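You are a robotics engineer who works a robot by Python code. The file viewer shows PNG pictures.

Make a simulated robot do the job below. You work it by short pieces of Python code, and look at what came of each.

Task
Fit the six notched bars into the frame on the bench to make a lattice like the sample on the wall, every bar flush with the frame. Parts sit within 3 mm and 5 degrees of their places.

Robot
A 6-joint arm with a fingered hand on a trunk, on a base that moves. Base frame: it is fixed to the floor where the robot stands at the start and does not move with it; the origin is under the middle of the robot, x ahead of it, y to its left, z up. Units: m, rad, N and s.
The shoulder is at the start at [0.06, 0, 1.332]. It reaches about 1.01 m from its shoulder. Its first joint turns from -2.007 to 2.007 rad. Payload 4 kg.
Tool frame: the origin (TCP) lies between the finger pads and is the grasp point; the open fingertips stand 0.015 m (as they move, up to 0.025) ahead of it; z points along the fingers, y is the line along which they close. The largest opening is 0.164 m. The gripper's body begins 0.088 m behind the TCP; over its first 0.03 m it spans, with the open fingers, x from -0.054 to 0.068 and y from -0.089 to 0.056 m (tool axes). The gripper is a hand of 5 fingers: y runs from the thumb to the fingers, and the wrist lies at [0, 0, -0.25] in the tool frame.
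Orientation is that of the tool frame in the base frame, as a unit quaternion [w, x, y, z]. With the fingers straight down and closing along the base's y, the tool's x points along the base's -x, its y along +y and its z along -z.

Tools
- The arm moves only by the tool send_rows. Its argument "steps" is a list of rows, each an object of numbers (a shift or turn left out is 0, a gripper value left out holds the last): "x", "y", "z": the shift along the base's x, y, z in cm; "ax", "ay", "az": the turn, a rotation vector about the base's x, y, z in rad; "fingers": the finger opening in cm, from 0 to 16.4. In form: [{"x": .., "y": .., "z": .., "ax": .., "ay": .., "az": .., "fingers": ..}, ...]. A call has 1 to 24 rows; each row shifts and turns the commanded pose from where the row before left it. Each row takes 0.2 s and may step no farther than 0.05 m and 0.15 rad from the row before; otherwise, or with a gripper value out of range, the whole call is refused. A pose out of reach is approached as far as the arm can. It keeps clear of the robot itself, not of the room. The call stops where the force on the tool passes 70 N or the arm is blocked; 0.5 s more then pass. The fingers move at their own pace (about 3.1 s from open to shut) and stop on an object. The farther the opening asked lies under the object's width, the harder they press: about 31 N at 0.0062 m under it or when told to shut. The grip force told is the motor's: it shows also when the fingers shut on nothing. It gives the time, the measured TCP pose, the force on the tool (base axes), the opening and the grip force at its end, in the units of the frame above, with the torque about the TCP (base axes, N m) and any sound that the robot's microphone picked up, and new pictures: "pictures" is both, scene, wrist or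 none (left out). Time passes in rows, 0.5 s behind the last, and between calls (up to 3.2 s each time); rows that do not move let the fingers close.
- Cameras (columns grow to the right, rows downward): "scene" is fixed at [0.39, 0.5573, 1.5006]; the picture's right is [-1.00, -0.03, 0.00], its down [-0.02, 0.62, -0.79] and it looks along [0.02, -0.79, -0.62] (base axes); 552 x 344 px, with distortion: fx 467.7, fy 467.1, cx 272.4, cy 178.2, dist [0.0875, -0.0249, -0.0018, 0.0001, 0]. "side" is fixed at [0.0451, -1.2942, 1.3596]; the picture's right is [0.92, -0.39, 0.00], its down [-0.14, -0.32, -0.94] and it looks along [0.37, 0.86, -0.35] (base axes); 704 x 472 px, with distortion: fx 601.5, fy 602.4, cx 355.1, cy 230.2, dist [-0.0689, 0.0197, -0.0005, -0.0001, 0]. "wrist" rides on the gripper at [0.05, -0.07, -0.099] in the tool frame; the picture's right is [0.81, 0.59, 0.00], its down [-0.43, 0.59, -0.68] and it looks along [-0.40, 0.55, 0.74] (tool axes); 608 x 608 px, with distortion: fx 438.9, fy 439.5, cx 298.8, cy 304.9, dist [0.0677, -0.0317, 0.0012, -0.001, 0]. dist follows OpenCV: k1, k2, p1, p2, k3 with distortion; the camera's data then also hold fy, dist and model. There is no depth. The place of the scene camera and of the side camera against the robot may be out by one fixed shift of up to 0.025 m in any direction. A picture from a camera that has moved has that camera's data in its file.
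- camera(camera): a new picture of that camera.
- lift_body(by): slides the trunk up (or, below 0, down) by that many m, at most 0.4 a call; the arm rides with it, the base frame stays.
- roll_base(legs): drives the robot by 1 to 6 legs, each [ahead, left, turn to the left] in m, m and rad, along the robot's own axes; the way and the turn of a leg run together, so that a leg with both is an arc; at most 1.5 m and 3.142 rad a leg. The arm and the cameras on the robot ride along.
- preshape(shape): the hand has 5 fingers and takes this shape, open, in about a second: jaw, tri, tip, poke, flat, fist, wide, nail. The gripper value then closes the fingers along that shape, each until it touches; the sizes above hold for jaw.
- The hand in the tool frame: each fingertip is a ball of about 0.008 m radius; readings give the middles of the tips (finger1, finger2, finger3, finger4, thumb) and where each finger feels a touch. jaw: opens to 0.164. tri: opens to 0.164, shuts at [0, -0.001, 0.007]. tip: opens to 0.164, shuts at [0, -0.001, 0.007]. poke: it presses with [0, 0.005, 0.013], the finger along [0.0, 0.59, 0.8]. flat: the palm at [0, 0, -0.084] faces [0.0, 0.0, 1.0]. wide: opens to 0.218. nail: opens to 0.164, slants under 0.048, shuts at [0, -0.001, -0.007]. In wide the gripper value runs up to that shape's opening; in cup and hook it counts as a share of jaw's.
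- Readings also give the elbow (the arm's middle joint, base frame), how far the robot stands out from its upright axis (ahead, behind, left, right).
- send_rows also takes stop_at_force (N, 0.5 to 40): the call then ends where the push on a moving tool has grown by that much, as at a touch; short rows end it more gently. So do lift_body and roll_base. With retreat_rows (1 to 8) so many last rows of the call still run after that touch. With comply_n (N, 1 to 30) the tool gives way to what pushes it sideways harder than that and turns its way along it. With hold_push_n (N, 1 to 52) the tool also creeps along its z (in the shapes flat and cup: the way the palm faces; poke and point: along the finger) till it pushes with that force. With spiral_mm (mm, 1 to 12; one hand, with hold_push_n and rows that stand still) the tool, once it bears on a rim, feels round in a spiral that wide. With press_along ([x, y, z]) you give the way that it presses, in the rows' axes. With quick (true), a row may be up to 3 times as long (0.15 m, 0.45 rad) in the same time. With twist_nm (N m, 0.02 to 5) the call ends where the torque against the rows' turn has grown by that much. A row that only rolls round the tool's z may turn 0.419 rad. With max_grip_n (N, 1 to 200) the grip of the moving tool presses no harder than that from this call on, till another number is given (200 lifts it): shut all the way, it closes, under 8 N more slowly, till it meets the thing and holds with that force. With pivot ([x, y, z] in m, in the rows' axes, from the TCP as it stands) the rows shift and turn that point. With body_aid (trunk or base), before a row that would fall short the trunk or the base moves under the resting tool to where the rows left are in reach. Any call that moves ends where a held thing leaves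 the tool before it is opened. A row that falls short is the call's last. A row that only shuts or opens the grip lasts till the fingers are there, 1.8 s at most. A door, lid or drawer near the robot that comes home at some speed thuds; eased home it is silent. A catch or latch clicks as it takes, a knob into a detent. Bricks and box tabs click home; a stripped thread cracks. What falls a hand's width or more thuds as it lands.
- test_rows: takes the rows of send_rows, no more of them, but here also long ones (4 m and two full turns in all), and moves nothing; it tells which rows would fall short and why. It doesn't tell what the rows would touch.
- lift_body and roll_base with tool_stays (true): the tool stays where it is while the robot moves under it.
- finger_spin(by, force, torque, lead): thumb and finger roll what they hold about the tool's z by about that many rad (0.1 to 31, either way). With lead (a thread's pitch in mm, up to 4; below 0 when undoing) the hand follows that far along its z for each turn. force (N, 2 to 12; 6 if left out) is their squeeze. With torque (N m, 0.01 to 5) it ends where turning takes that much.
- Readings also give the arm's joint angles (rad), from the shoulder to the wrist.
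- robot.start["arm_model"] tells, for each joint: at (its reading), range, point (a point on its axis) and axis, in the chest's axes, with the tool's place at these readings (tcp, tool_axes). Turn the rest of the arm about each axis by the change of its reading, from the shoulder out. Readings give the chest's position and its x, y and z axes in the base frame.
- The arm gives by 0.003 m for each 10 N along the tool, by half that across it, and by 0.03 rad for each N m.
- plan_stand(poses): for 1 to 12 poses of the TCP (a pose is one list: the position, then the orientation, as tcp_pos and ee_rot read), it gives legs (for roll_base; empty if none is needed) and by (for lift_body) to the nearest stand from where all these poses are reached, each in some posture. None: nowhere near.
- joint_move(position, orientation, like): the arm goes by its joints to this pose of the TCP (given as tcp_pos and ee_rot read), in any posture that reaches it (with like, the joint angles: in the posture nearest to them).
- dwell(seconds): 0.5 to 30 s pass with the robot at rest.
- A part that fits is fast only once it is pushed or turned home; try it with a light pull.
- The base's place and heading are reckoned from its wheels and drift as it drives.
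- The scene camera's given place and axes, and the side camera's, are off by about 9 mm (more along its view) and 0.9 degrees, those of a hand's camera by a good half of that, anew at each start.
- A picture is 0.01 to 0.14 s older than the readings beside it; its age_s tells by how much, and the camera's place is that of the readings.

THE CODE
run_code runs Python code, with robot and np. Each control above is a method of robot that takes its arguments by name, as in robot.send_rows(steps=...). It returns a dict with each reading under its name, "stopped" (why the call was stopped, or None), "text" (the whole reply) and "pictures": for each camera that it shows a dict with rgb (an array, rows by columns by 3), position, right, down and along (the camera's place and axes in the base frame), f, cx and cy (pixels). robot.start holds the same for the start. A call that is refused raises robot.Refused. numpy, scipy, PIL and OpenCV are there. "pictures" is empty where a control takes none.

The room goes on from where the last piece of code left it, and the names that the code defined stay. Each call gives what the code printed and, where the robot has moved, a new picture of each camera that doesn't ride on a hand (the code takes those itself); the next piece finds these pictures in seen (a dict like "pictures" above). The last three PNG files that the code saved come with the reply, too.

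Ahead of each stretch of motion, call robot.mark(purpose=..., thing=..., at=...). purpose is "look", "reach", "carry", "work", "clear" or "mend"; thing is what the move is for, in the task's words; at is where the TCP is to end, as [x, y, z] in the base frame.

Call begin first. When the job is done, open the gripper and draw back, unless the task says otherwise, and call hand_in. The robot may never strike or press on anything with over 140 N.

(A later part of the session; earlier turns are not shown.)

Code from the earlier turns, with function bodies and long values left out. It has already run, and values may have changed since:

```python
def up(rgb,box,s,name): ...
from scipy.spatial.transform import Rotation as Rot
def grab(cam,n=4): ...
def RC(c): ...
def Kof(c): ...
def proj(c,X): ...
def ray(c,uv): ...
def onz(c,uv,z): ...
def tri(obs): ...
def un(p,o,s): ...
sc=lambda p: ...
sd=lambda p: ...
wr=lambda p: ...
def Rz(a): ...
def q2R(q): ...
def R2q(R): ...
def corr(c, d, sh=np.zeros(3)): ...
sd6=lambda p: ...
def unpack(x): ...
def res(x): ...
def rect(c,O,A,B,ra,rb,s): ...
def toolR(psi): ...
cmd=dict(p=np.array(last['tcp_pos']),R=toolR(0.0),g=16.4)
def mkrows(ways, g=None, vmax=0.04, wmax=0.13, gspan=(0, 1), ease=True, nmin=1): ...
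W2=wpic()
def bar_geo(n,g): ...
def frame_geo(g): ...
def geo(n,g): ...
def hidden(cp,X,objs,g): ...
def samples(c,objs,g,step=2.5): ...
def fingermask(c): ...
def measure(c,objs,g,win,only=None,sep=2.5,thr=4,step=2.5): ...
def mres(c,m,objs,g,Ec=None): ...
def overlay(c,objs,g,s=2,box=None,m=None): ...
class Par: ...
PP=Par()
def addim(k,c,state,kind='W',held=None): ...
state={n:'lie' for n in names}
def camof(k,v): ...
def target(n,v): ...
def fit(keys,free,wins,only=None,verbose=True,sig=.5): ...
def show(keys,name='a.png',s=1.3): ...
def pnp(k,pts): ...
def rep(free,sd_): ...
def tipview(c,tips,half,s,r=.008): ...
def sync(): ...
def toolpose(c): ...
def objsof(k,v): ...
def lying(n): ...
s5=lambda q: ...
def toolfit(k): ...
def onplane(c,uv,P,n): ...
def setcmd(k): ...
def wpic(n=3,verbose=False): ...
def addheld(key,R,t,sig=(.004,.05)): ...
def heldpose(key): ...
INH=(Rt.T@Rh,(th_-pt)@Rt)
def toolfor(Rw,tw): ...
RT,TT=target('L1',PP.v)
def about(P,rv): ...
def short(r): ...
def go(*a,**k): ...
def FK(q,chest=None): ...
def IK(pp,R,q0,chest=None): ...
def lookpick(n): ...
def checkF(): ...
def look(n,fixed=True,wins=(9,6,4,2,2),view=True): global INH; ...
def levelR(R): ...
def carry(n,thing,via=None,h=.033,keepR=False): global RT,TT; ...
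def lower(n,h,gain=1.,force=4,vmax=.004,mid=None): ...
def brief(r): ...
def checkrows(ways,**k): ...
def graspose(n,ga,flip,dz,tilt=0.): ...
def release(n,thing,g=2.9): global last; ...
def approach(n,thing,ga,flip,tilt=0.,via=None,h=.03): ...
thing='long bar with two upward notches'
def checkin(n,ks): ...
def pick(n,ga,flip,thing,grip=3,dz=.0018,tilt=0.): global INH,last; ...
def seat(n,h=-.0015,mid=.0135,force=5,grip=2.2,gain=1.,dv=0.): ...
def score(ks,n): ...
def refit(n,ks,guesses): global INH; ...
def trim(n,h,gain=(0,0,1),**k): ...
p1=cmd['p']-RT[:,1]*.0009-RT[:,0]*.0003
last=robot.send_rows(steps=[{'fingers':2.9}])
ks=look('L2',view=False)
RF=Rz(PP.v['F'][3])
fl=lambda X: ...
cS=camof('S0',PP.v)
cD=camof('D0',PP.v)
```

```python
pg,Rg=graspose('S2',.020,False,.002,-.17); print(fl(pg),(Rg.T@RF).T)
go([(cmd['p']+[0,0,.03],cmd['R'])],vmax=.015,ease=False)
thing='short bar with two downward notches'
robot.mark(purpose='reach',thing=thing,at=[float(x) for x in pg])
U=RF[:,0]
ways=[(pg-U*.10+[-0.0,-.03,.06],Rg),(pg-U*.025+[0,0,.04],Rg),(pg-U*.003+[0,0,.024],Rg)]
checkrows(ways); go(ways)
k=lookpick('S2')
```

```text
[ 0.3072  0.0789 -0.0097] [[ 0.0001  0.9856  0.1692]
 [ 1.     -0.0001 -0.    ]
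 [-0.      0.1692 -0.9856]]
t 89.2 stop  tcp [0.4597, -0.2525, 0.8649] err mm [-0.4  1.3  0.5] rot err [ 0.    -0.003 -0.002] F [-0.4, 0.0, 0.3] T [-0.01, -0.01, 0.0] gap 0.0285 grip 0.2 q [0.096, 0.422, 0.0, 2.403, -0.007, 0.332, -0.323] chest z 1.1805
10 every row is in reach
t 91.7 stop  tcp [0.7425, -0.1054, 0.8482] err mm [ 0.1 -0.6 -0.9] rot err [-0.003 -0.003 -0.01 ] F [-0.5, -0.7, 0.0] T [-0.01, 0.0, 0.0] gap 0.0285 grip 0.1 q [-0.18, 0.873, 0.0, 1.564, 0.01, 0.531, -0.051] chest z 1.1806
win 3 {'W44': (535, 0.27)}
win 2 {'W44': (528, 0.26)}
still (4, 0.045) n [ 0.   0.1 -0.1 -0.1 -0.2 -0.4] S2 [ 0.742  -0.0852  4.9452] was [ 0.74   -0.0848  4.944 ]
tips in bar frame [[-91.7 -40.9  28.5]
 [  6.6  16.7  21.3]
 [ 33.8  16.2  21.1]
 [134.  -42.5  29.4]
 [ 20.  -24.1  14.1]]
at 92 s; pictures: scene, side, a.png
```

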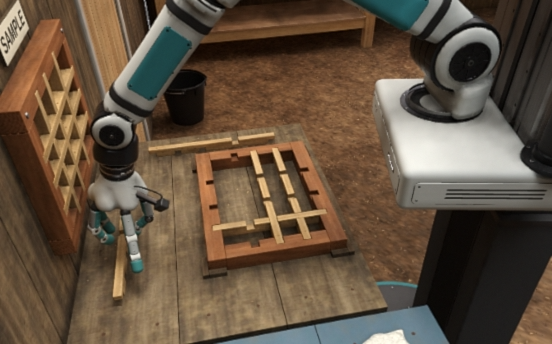

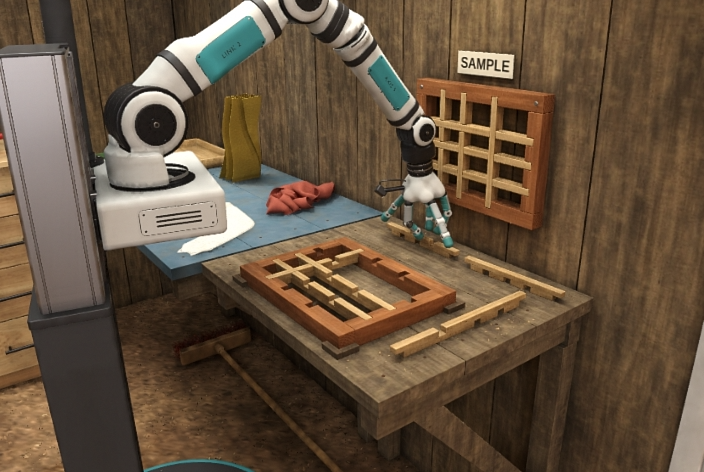

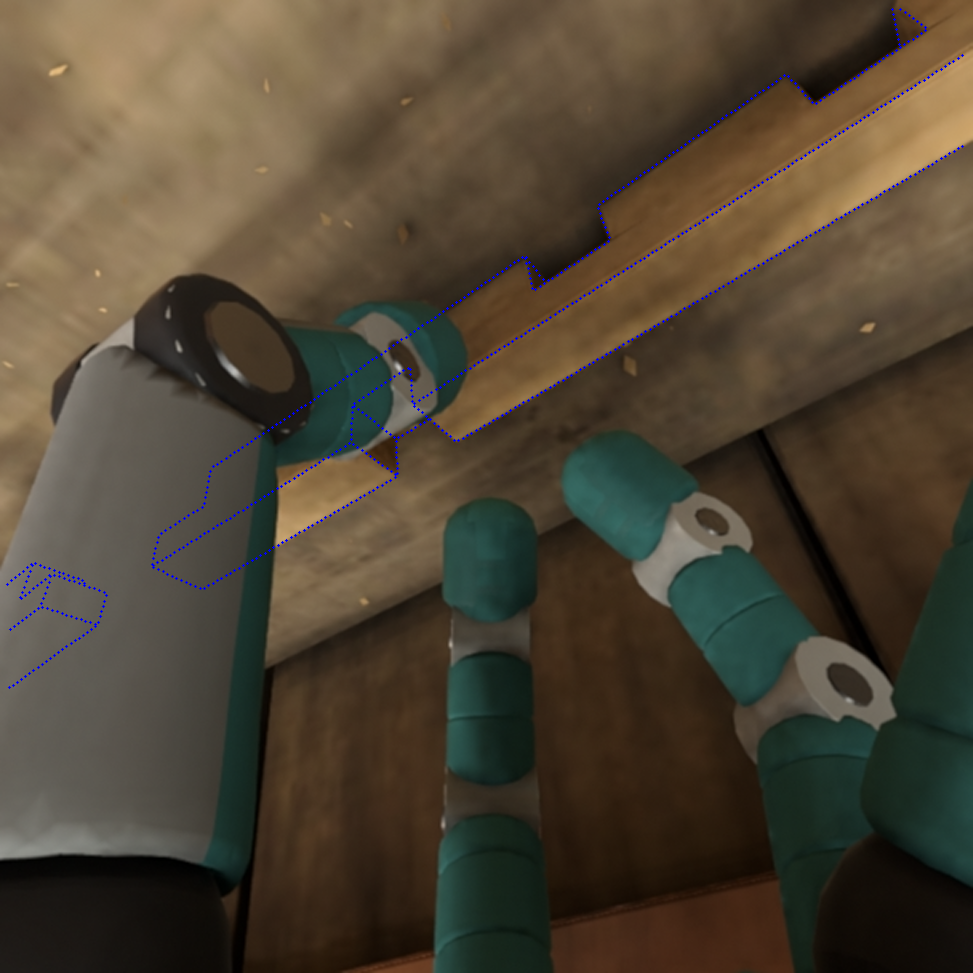

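```python
def pick(n,ga,flip,thing,grip=3,dz=.0018,tilt=0.):
    global last,INH
    Rb,tb=lying(n); pg,Rg=graspose(n,ga,flip,dz,tilt)
    robot.mark(purpose='reach',thing=thing,at=[float(x) for x in pg])
    go([(pg+[0,0,.014]+Rg[:,1]*tilt*.005,Rg),(pg,Rg)],vmax=.008,kw=dict(stop_at_force=4))
    if last['stopped']: raise RuntimeError('stopped on the way down')
    last=robot.send_rows(steps=[{'fingers':0},{}],max_grip_n=grip); cmd['g']=0; brief(last); print(last['fingertips'])
    if sum(t is not None for t in (last.get('touch') or []))<3: raise RuntimeError('poor grasp')
    INH=(Rg.T@Rb,(tb-pg)@Rg); state[n]=None
    return look(n,fixed=False,view=True)
def carry(n,thing,via=None,h=.033,away=0.):
    global RT,TT
    RT,TT=target(n,PP.v); pe,Re=toolfor(RT,TT+[0,0,h]); pf,_=toolfor(RT,TT)
    robot.mark(purpose='carry',thing=thing,at=[float(x) for x in pf])
    d=pe-cmd['p']; d[2]=0; d/=np.linalg.norm(d)
    Rm=Rot.from_rotvec(Rot.from_matrix(Re@cmd['R'].T).as_rotvec()*.94).as_matrix()@cmd['R']
    ways=[(cmd['p']+[0,0,.02]-U*away*.15,cmd['R']),(cmd['p']+d*.015+[0,0,.055]-U*away,cmd['R'])]+(via or [])+[(pe-d*.015+[0,0,.017],Rm),(pe,Re)]
    checkrows(ways,vmax=.03,wmax=.11)
    go(ways,vmax=.03,wmax=.11); print(last['fingertips'])
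    return look(n)
ks=pick('S2',.020,False,thing,grip=3.8,dz=.0005,tilt=-.17)
```

```text
t 93.1 stop  tcp [0.7463, -0.1049, 0.8256] err mm [-1.1 -0.4  2. ] rot err [-0.002 -0.004 -0.001] F [0.0, 0.0, 0.1] T [0.03, 0.02, -0.03] gap 0.0285 grip 0.2 q [-0.182, 0.929, 0.0, 1.531, 0.012, 0.508, -0.061] chest z 1.1806
t 94.4 stop  tcp [0.7463, -0.1048, 0.8259] err mm [-1.1 -0.3  2.3] rot err [-0.002 -0.004 -0.001] F [-1.2, -0.4, 1.3] T [-0.01, 0.01, -0.05] gap 0.0137 grip 2.9 q [-0.182, 0.929, 0.0, 1.531, 0.012, 0.508, -0.059] chest z 1.1806
    {'mean force': [-0.32, 0.03, 0.19], 'touch': [None, [0.0094, 0.0062, 0.0064], [-0.0093, 0.0059, 0.0057], None, [-0.0003, -0.0102, 0.0073]]}
[[0.1056, -0.0334, -0.0054], [0.0085, 0.0133, 0.0069], [-0.0095, 0.0128, 0.0068], [-0.1066, -0.0345, -0.0061], [-0.0001, -0.0159, 0.0067]]
wrist ends (along,side,up) mm [418.62 181.94 -11.67] [194.17 -44.75 -10.76] rot [ 0.0154 -0.0215 -1.5607] sd [0.07 0.09 0.07 2.57 4.49 2.24]
still (4, 0.031) n [0. 0. 0. 0. 0. 0.] in hand t [20.  -0.5  1. ] R [-1.      0.0075  0.0026] [-0.0015  0.1481 -0.989 ]
at 94 s; pictures: scene, side, a.png
```

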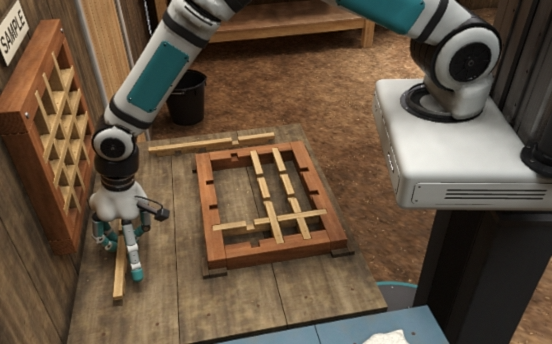

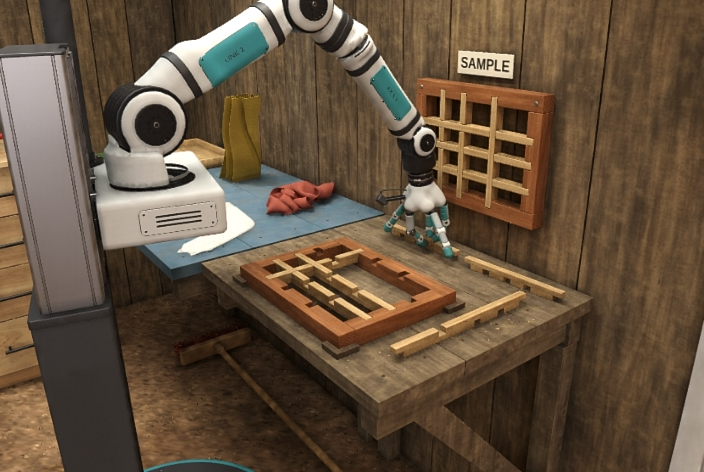

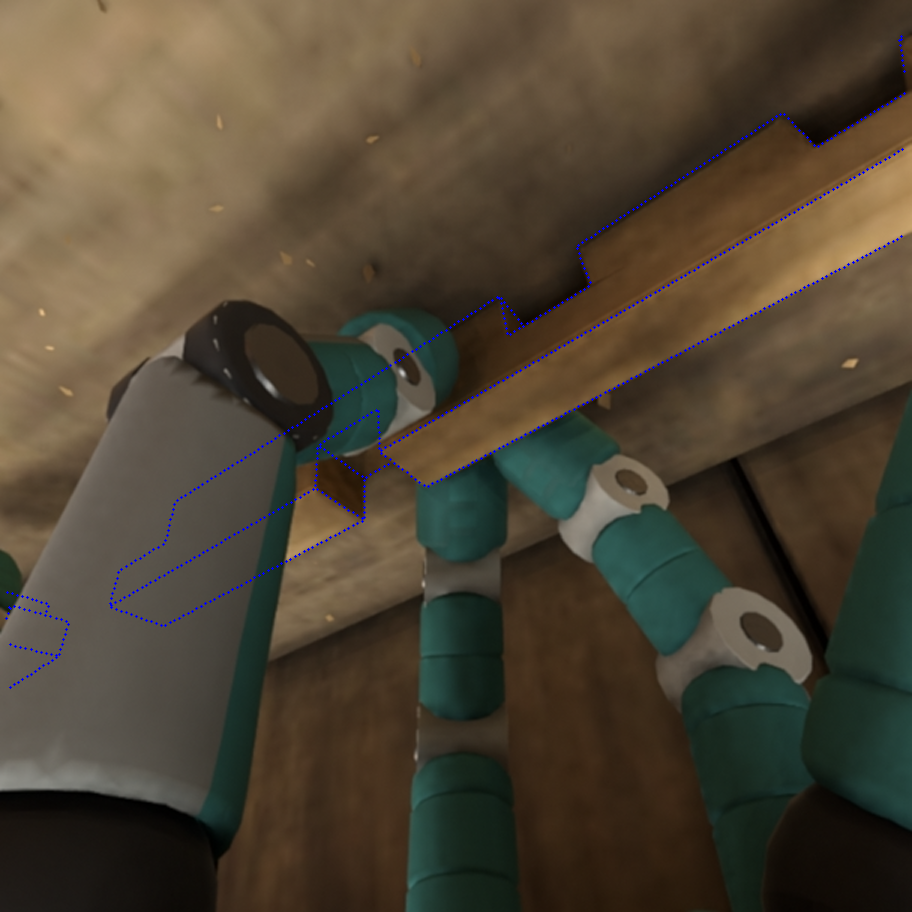

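```python
ks=carry('S2',thing,h=.034,away=.025)
```

```text
18 every row is in reach
t 98.5 stop  tcp [0.4785, -0.2167, 0.8693] err mm [ 1.5  0.7 -0.6] rot err [-0.004  0.004 -0.001] F [-0.8, -0.4, -1.1] T [0.04, 0.0, 0.03] gap 0.0136 grip 3.7 q [0.087, 0.449, 0.0, 2.334, 0.337, 0.428, -2.19] chest z 1.1816
    {'touch': [None, [0.0091, 0.0056, 0.0061], [-0.0095, 0.0064, 0.0059], None, [0.0001, -0.0098, 0.0086]]}
[[0.0982, -0.0319, 0.0001], [0.0085, 0.0122, 0.0069], [-0.0096, 0.0118, 0.007], [-0.0976, -0.0322, 0.0], [-0.0001, -0.0159, 0.0067]]
wrist ends (along,side,up) mm [ 1.53  2.57 24.23] [ 1.01 -3.73 38.19] rot [ 0.0455 -0.0622 -0.0264] sd [0.06 0.07 0.07 3.18 2.01 1.62]
win 1.5 {'W46': (778, 0.22), 'S46': (309, 0.13), 'D46': (382, 0.12)}
all   ends (along,side,up) mm [ 1.24  1.44 24.96] [ 0.76 -4.52 38.44] rot [ 0.0457 -0.0601 -0.0249] sd [0.2  0.23 0.14 3.29 1.77 1.58]
still (4, 0.045) n [ 0.  -0.1 -0.9 -1.3  0.3 -1.6] in hand t [20.3 -0.4  2.9] R [-0.9978 -0.0067 -0.0664] [ 0.0654  0.0988 -0.993 ]
at 99 s; pictures: scene, side, a.png, b.png
```

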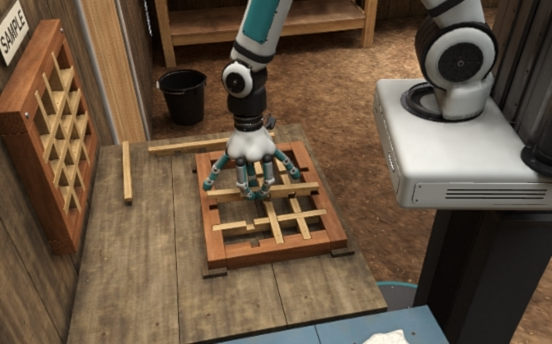

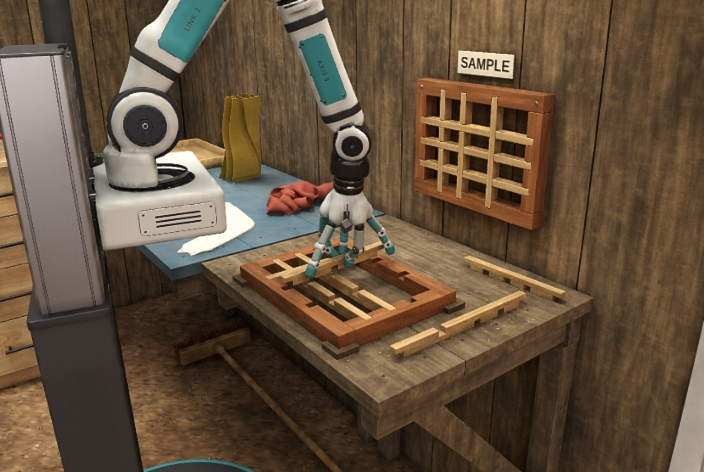

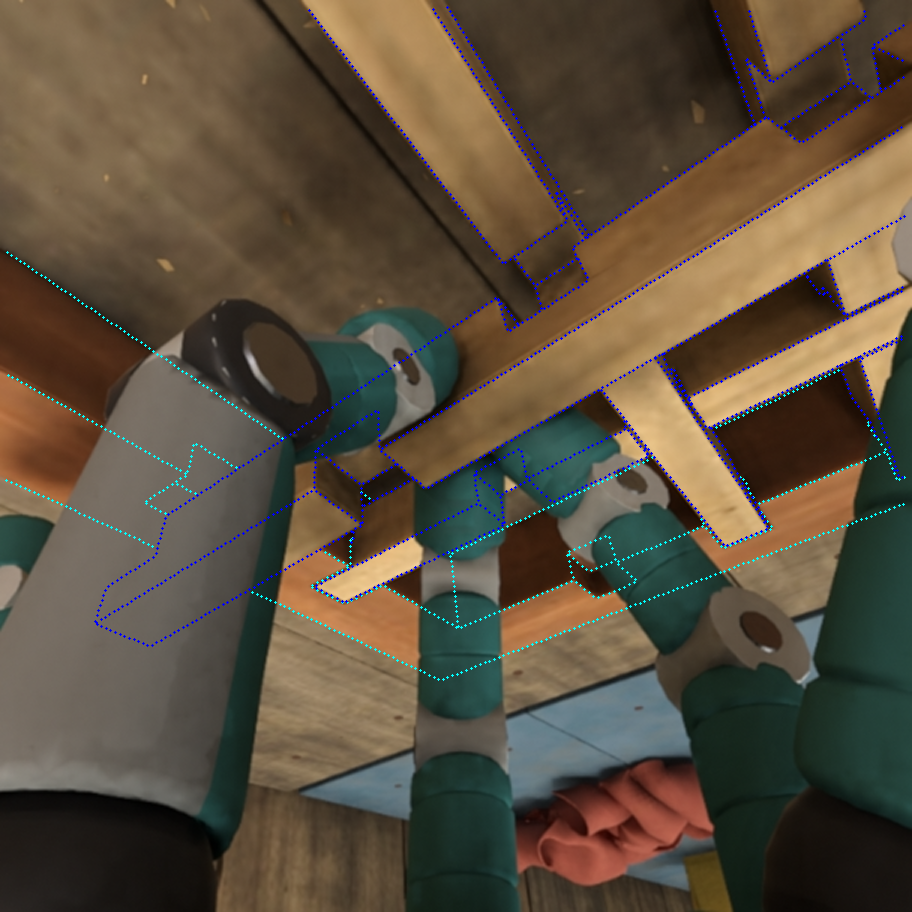

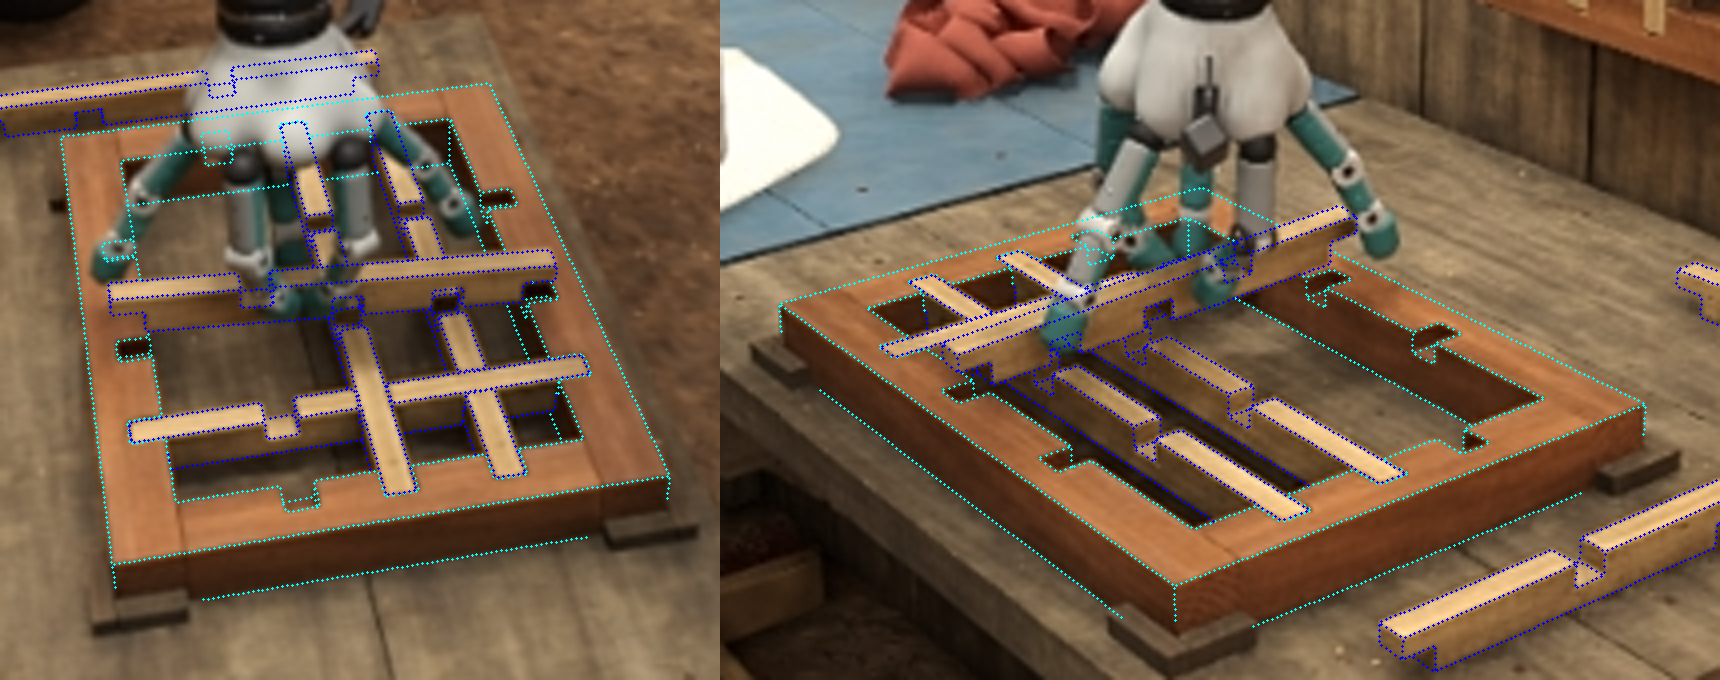

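```python
def barto(h,pitch=0.,da=0.,dv=0.,yaw=0.):
    return toolfor(RT@Rot.from_rotvec([0,pitch,yaw]).as_matrix(),TT+RT@np.array([da,dv,h]))
pm,Re=barto(.0295,-.025,-.0003); pe,_=barto(.018,-.025,-.0003)
go([(pm,Re)],nmin=4,extra=[{}],kw=dict(stop_at_force=5))
ks=look('S2')
```

```text
t 99.7 stop  tcp [0.4761, -0.2141, 0.8673] err mm [-1.   3.1  0.9] rot err [ 0.003  0.002 -0.   ] F [0.2, -0.9, 0.0] T [0.01, -0.04, 0.03] gap 0.0136 grip 4.0 q [0.047, 0.457, 0.0, 2.32, 0.206, 0.442, -2.049] chest z 1.1816
    {'touch': [None, [0.0082, 0.0058, 0.0059], [-0.009, 0.0058, 0.0061], None, [0.0001, -0.0093, 0.008]]}
wrist ends (along,side,up) mm [-0.51  0.95 26.94] [-0.59  0.35 32.86] rot [ 0.0072 -0.0261 -0.0026] sd [0.07 0.07 0.07 3.16 2.06 1.63]
win 1.5 {'W47': (777, 0.21), 'S47': (302, 0.12), 'D47': (372, 0.12)}
all   ends (along,side,up) mm [-0.6   0.3  27.54] [-0.66  0.18 32.8 ] rot [ 0.0076 -0.0232 -0.0005] sd [0.21 0.24 0.15 3.29 1.85 1.62]
still (4, 0.039) n [ 0.2 -0.  -0.4 -0.8 -0.  -1.5] in hand t [20.3 -0.5  2.9] R [-0.9978 -0.008  -0.0666] [ 0.0655  0.0949 -0.9933]
at 100 s; pictures: scene, side, a.png, b.png
```

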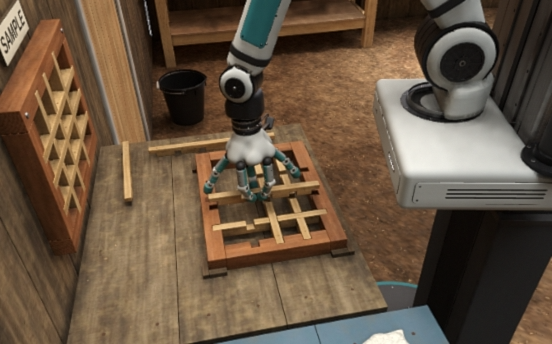

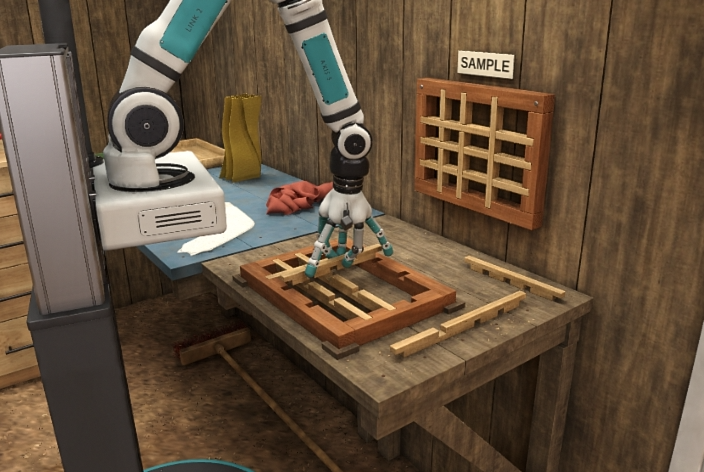

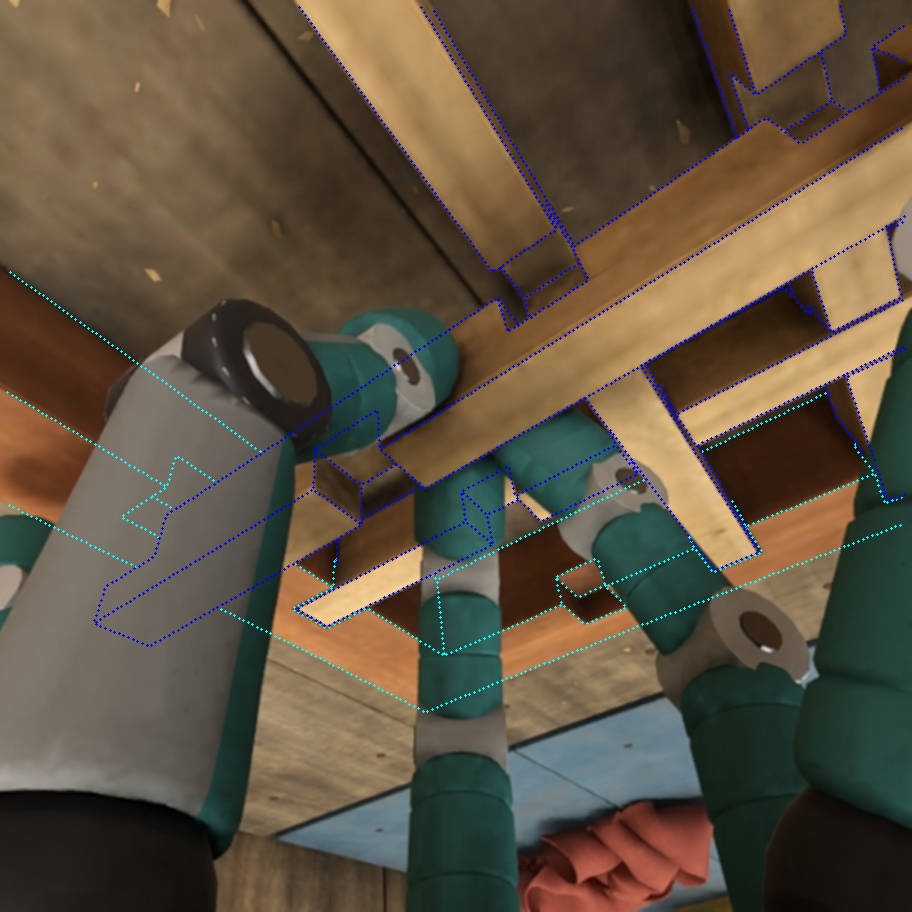

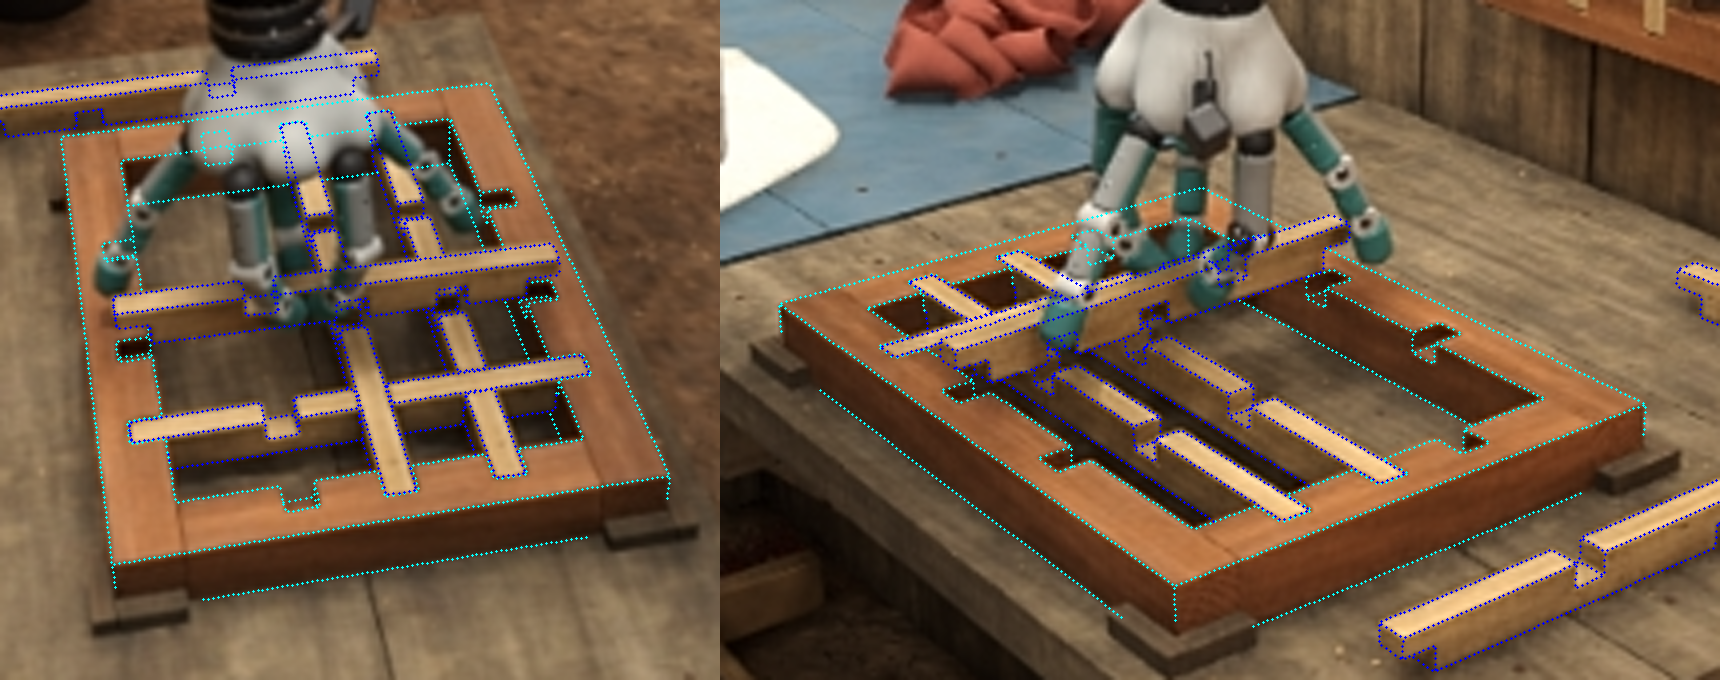

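```python
def shift(da=0.,dv=0.,dz=0.,rot=(0,0,0),force=5,grip=None,n=2,vmax=.004,lead=None,extra=[]):
    d=RT@np.array([da,dv,0]); R=Rot.from_rotvec(RT@np.array(rot,float)).as_matrix()@cmd['R']
    kw=dict(stop_at_force=force)
    if grip: kw['max_grip_n']=grip
    ways=[(cmd['p']+d+[0,0,dz],R)]
    if lead is not None: ways=[(cmd['p']+d+[0,0,lead],R)]+ways
    go(ways,nmin=n,vmax=vmax,kw=kw,extra=extra); print(last['fingertips'])
shift(da=.0002,dv=-.0003,dz=-.013,lead=-.002)
ks=look('S2')
```

```text
t 101.1 stop  tcp [0.4771, -0.2144, 0.8545] err mm [0.2 2.8 0.5] rot err [-0.    -0.    -0.001] F [0.3, 0.6, 0.1] T [0.0, 0.02, -0.02] gap 0.0136 grip 3.4 q [0.045, 0.497, 0.0, 2.311, 0.222, 0.41, -2.065] chest z 1.1816
    {'touch': [None, [0.0089, 0.0059, 0.0059], [-0.0089, 0.0062, 0.0066], None, [0.0005, -0.0093, 0.0081]]}
[[0.0982, -0.0319, 0.0001], [0.0085, 0.0122, 0.0069], [-0.0096, 0.0118, 0.007], [-0.0976, -0.0322, 0.0], [-0.0001, -0.0159, 0.0067]]
wrist ends (along,side,up) mm [-0.26  1.46 13.9 ] [-0.34  0.82 19.97] rot [-0.0011 -0.0268 -0.0029] sd [0.08 0.08 0.07 3.76 2.37 1.87]
win 1.5 {'W48': (749, 0.2), 'S48': (310, 0.12), 'D48': (361, 0.13)}
all   ends (along,side,up) mm [-0.44  0.7  14.41] [-0.52  0.11 20.28] rot [ 0.0004 -0.0259 -0.0026] sd [0.19 0.23 0.14 3.87 2.   1.7 ]
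still (4, 0.018) n [ 0.3 -1.7 -1.3 -0.1 -0.3 -2.9] in hand t [20.4 -0.6  2.7] R [-0.9975 -0.0093 -0.0698] [ 0.0685  0.1018 -0.9924]
at 101 s; pictures: scene, side, a.png, b.png
```

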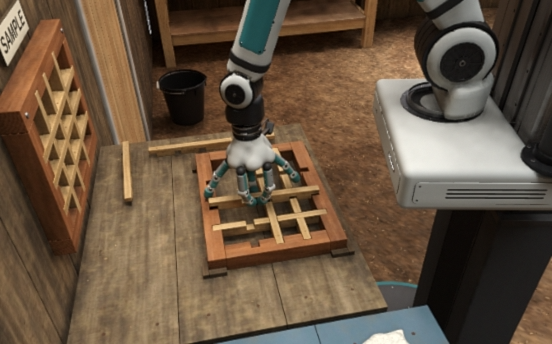

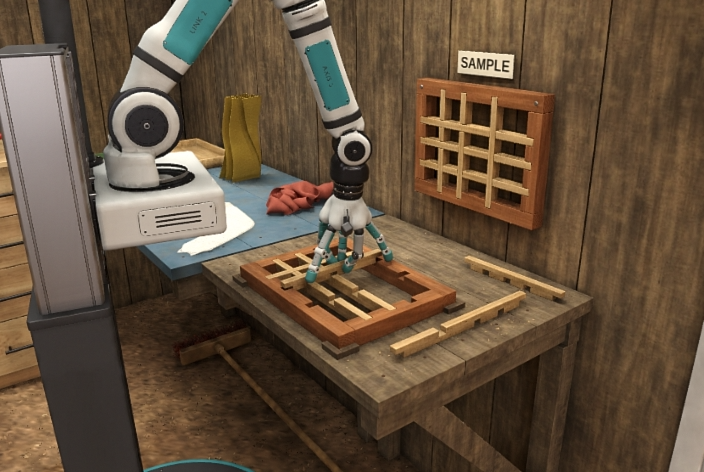

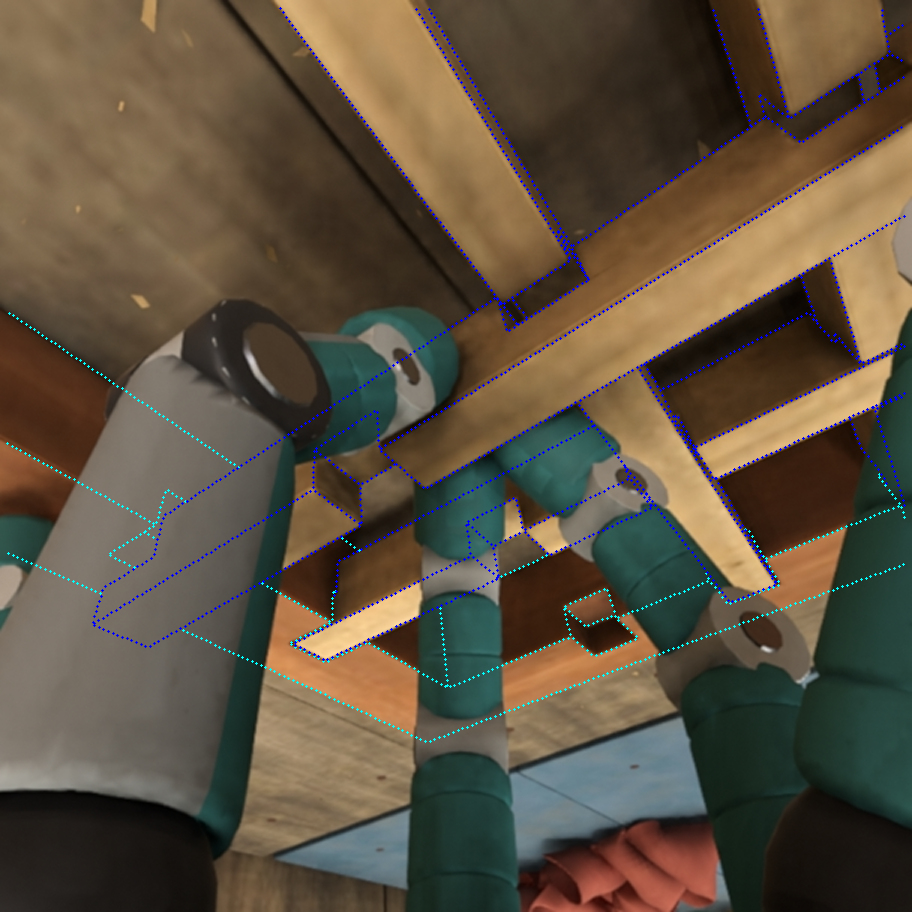

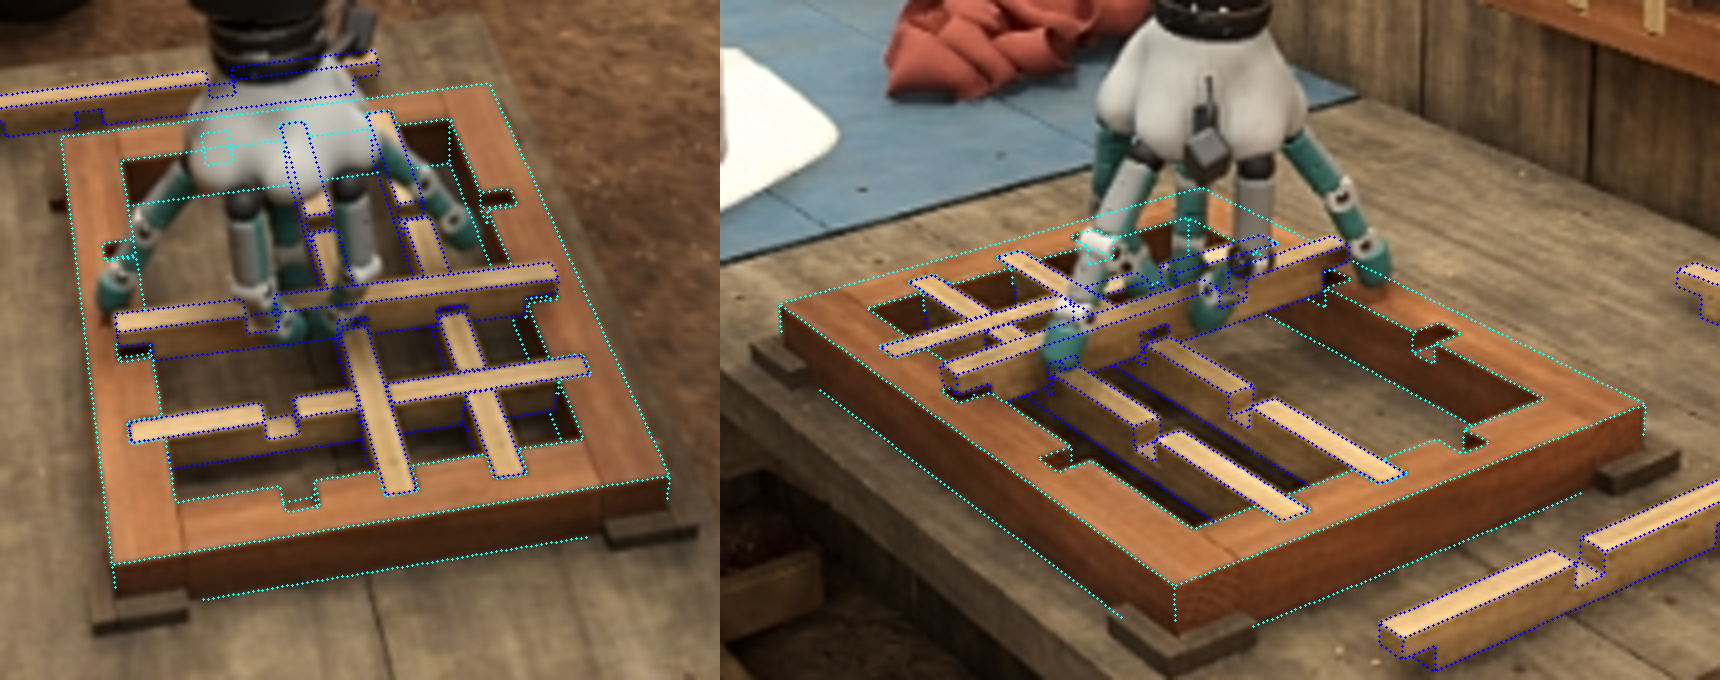

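```python
shift(da=.0002,dv=-.0006,dz=-.006,lead=-.0005,grip=2.6,vmax=.002)
ks=look('S2')
```

```text
t 102.6 stop  tcp [0.4778, -0.2165, 0.849] err mm [0.7 0.7 0.9] rot err [ 0.    -0.003  0.001] F [-0.2, 0.3, -0.5] T [0.01, -0.01, -0.01] gap 0.0135 grip 2.3 q [0.047, 0.515, 0.0, 2.306, 0.227, 0.398, -2.075] chest z 1.1816
    {'touch': [None, [0.0085, 0.0058, 0.0049], [-0.0097, 0.0064, 0.0063], None, [-0.0004, -0.0105, 0.0077]]}
[[0.1027, -0.0327, -0.0031], [0.0088, 0.013, 0.0065], [-0.0096, 0.0118, 0.007], [-0.1027, -0.0344, -0.0032], [-0.0001, -0.0159, 0.0067]]
wrist ends (along,side,up) mm [0.03 1.58 9.93] [-0.01 -1.42 13.11] rot [-0.0004 -0.014  -0.0133] sd [0.15 0.09 0.1  3.61 4.23 3.34]
win 1.5 {'W49': (734, 0.23), 'S49': (310, 0.12), 'D49': (358, 0.12)}
all   ends (along,side,up) mm [ 0.36 -0.11 11.53] [ 0.36 -0.78 11.97] rot [ 0.0013 -0.0019 -0.003 ] sd [0.19 0.24 0.15 3.88 2.32 1.92]
still (4, 0.032) n [-0.4 -0.1 -0.5  0.6  0.2 -0.2] in hand t [20.2 -0.4  2.4] R [-0.9989 -0.0124 -0.0447] [ 0.0433  0.1007 -0.994 ]
at 103 s; pictures: scene, side, a.png, b.png
```

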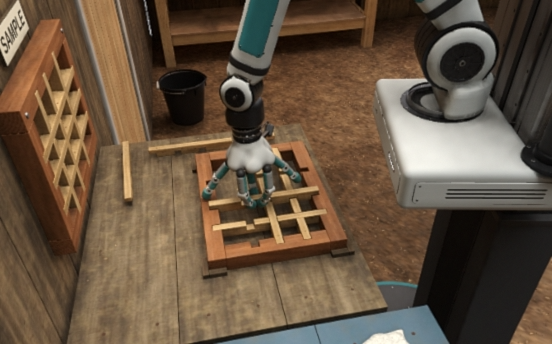

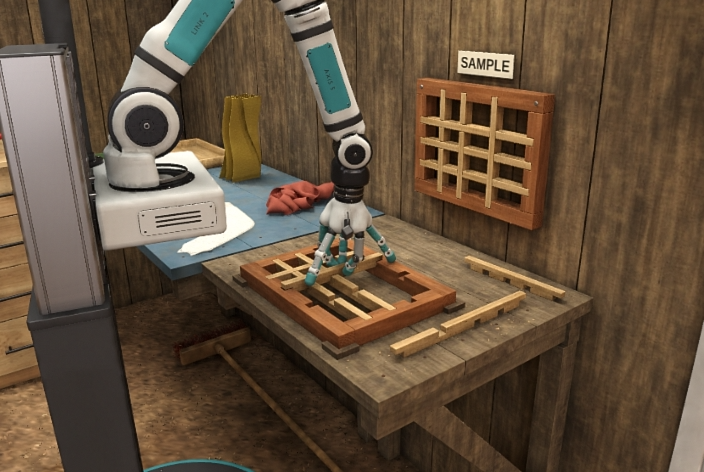

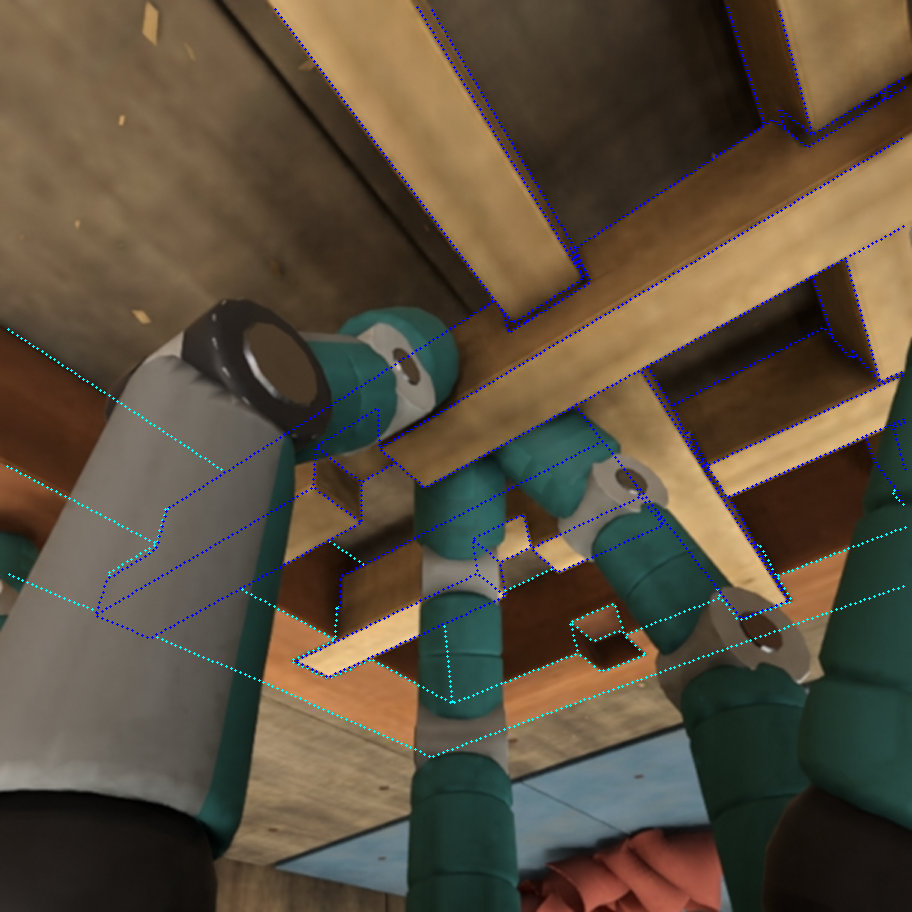

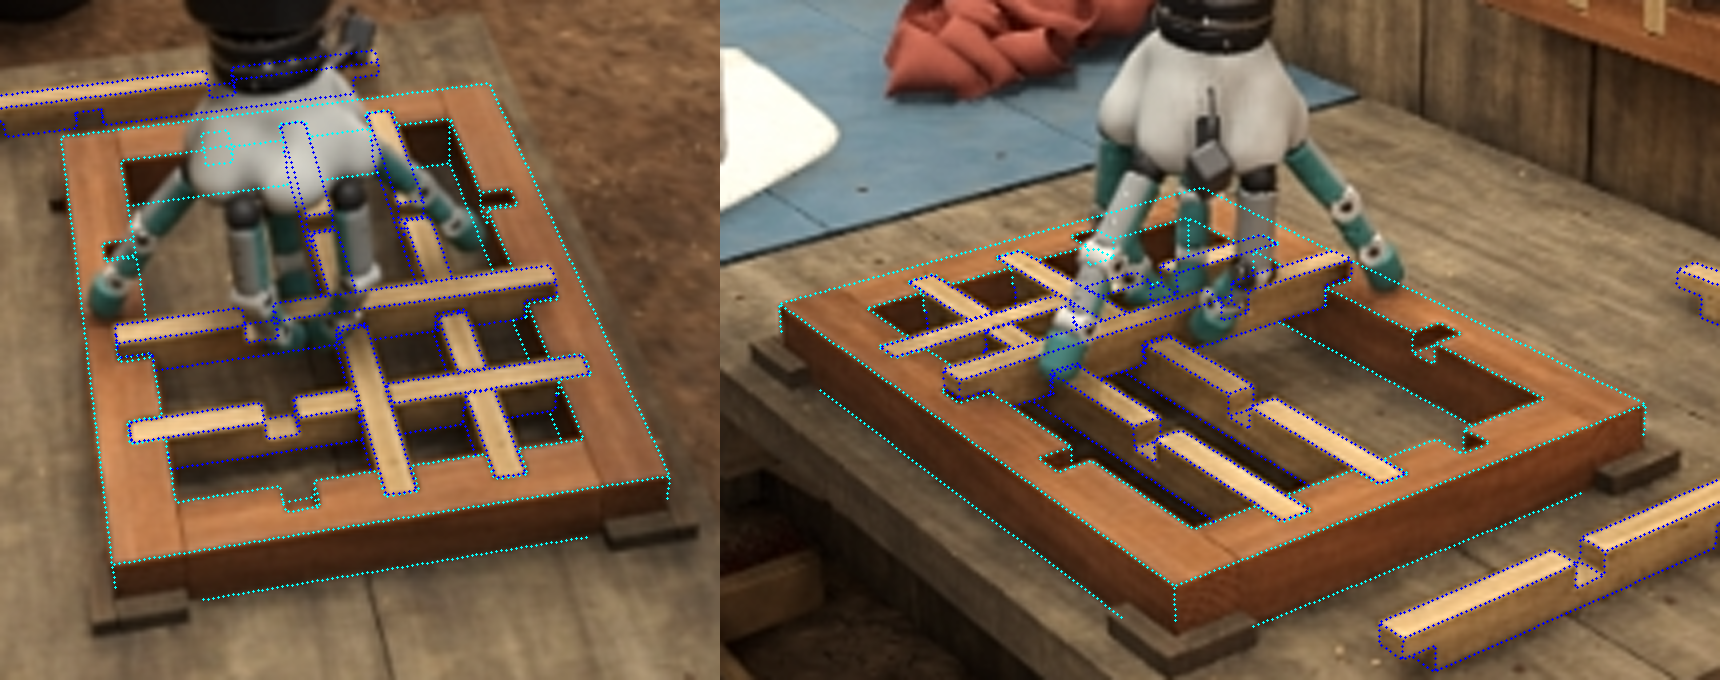

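```python
shift(da=-.0003,dv=.0006,dz=-.0003,n=3,extra=[{},{'z':-.1},{'z':-.1}])
ks=look('S2')
```

```text
t 104.0 stop  tcp [0.478, -0.2153, 0.8482] err mm [0.7 1.7 0.4] rot err [-0.    -0.002  0.001] F [0.3, -0.7, -0.3] T [-0.04, -0.09, 0.0] gap 0.0129 grip 2.0 q [0.047, 0.518, 0.0, 2.309, 0.23, 0.391, -2.079] chest z 1.1816
    {'touch': [None, [0.0095, 0.0065, 0.0062], [-0.0086, 0.0054, 0.0073], [-0.1028, -0.034, 0.004], [-0.001, -0.0097, 0.0072]]}
[[0.1028, -0.034, -0.0026], [0.0094, 0.0119, 0.0067], [-0.0096, 0.0118, 0.007], [-0.1031, -0.0331, -0.0035], [-0.0001, -0.0159, 0.0067]]
wrist ends (along,side,up) mm [0.24 1.25 4.77] [ 0.13  1.02 11.71] rot [ 0.0266 -0.0306 -0.0006] sd [0.24 0.21 0.21 3.34 5.35 4.22]
win 1.5 {'W50': (689, 0.2), 'S50': (309, 0.12), 'D50': (365, 0.12)}
all   ends (along,side,up) mm [-0.6  -0.22  6.36] [-0.69 -0.33 12.62] rot [ 0.0312 -0.0276 -0.    ] sd [0.19 0.24 0.15 3.39 2.37 1.96]
still (4, 0.029) n [-0.  -1.9 -1.5 -2.4  0.5 -1.2] in hand t [20.2 -0.8  3.2] R [-0.9975 -0.0077 -0.0701] [ 0.0694  0.071  -0.9951]
at 104 s; pictures: scene, side, a.png, b.png
```

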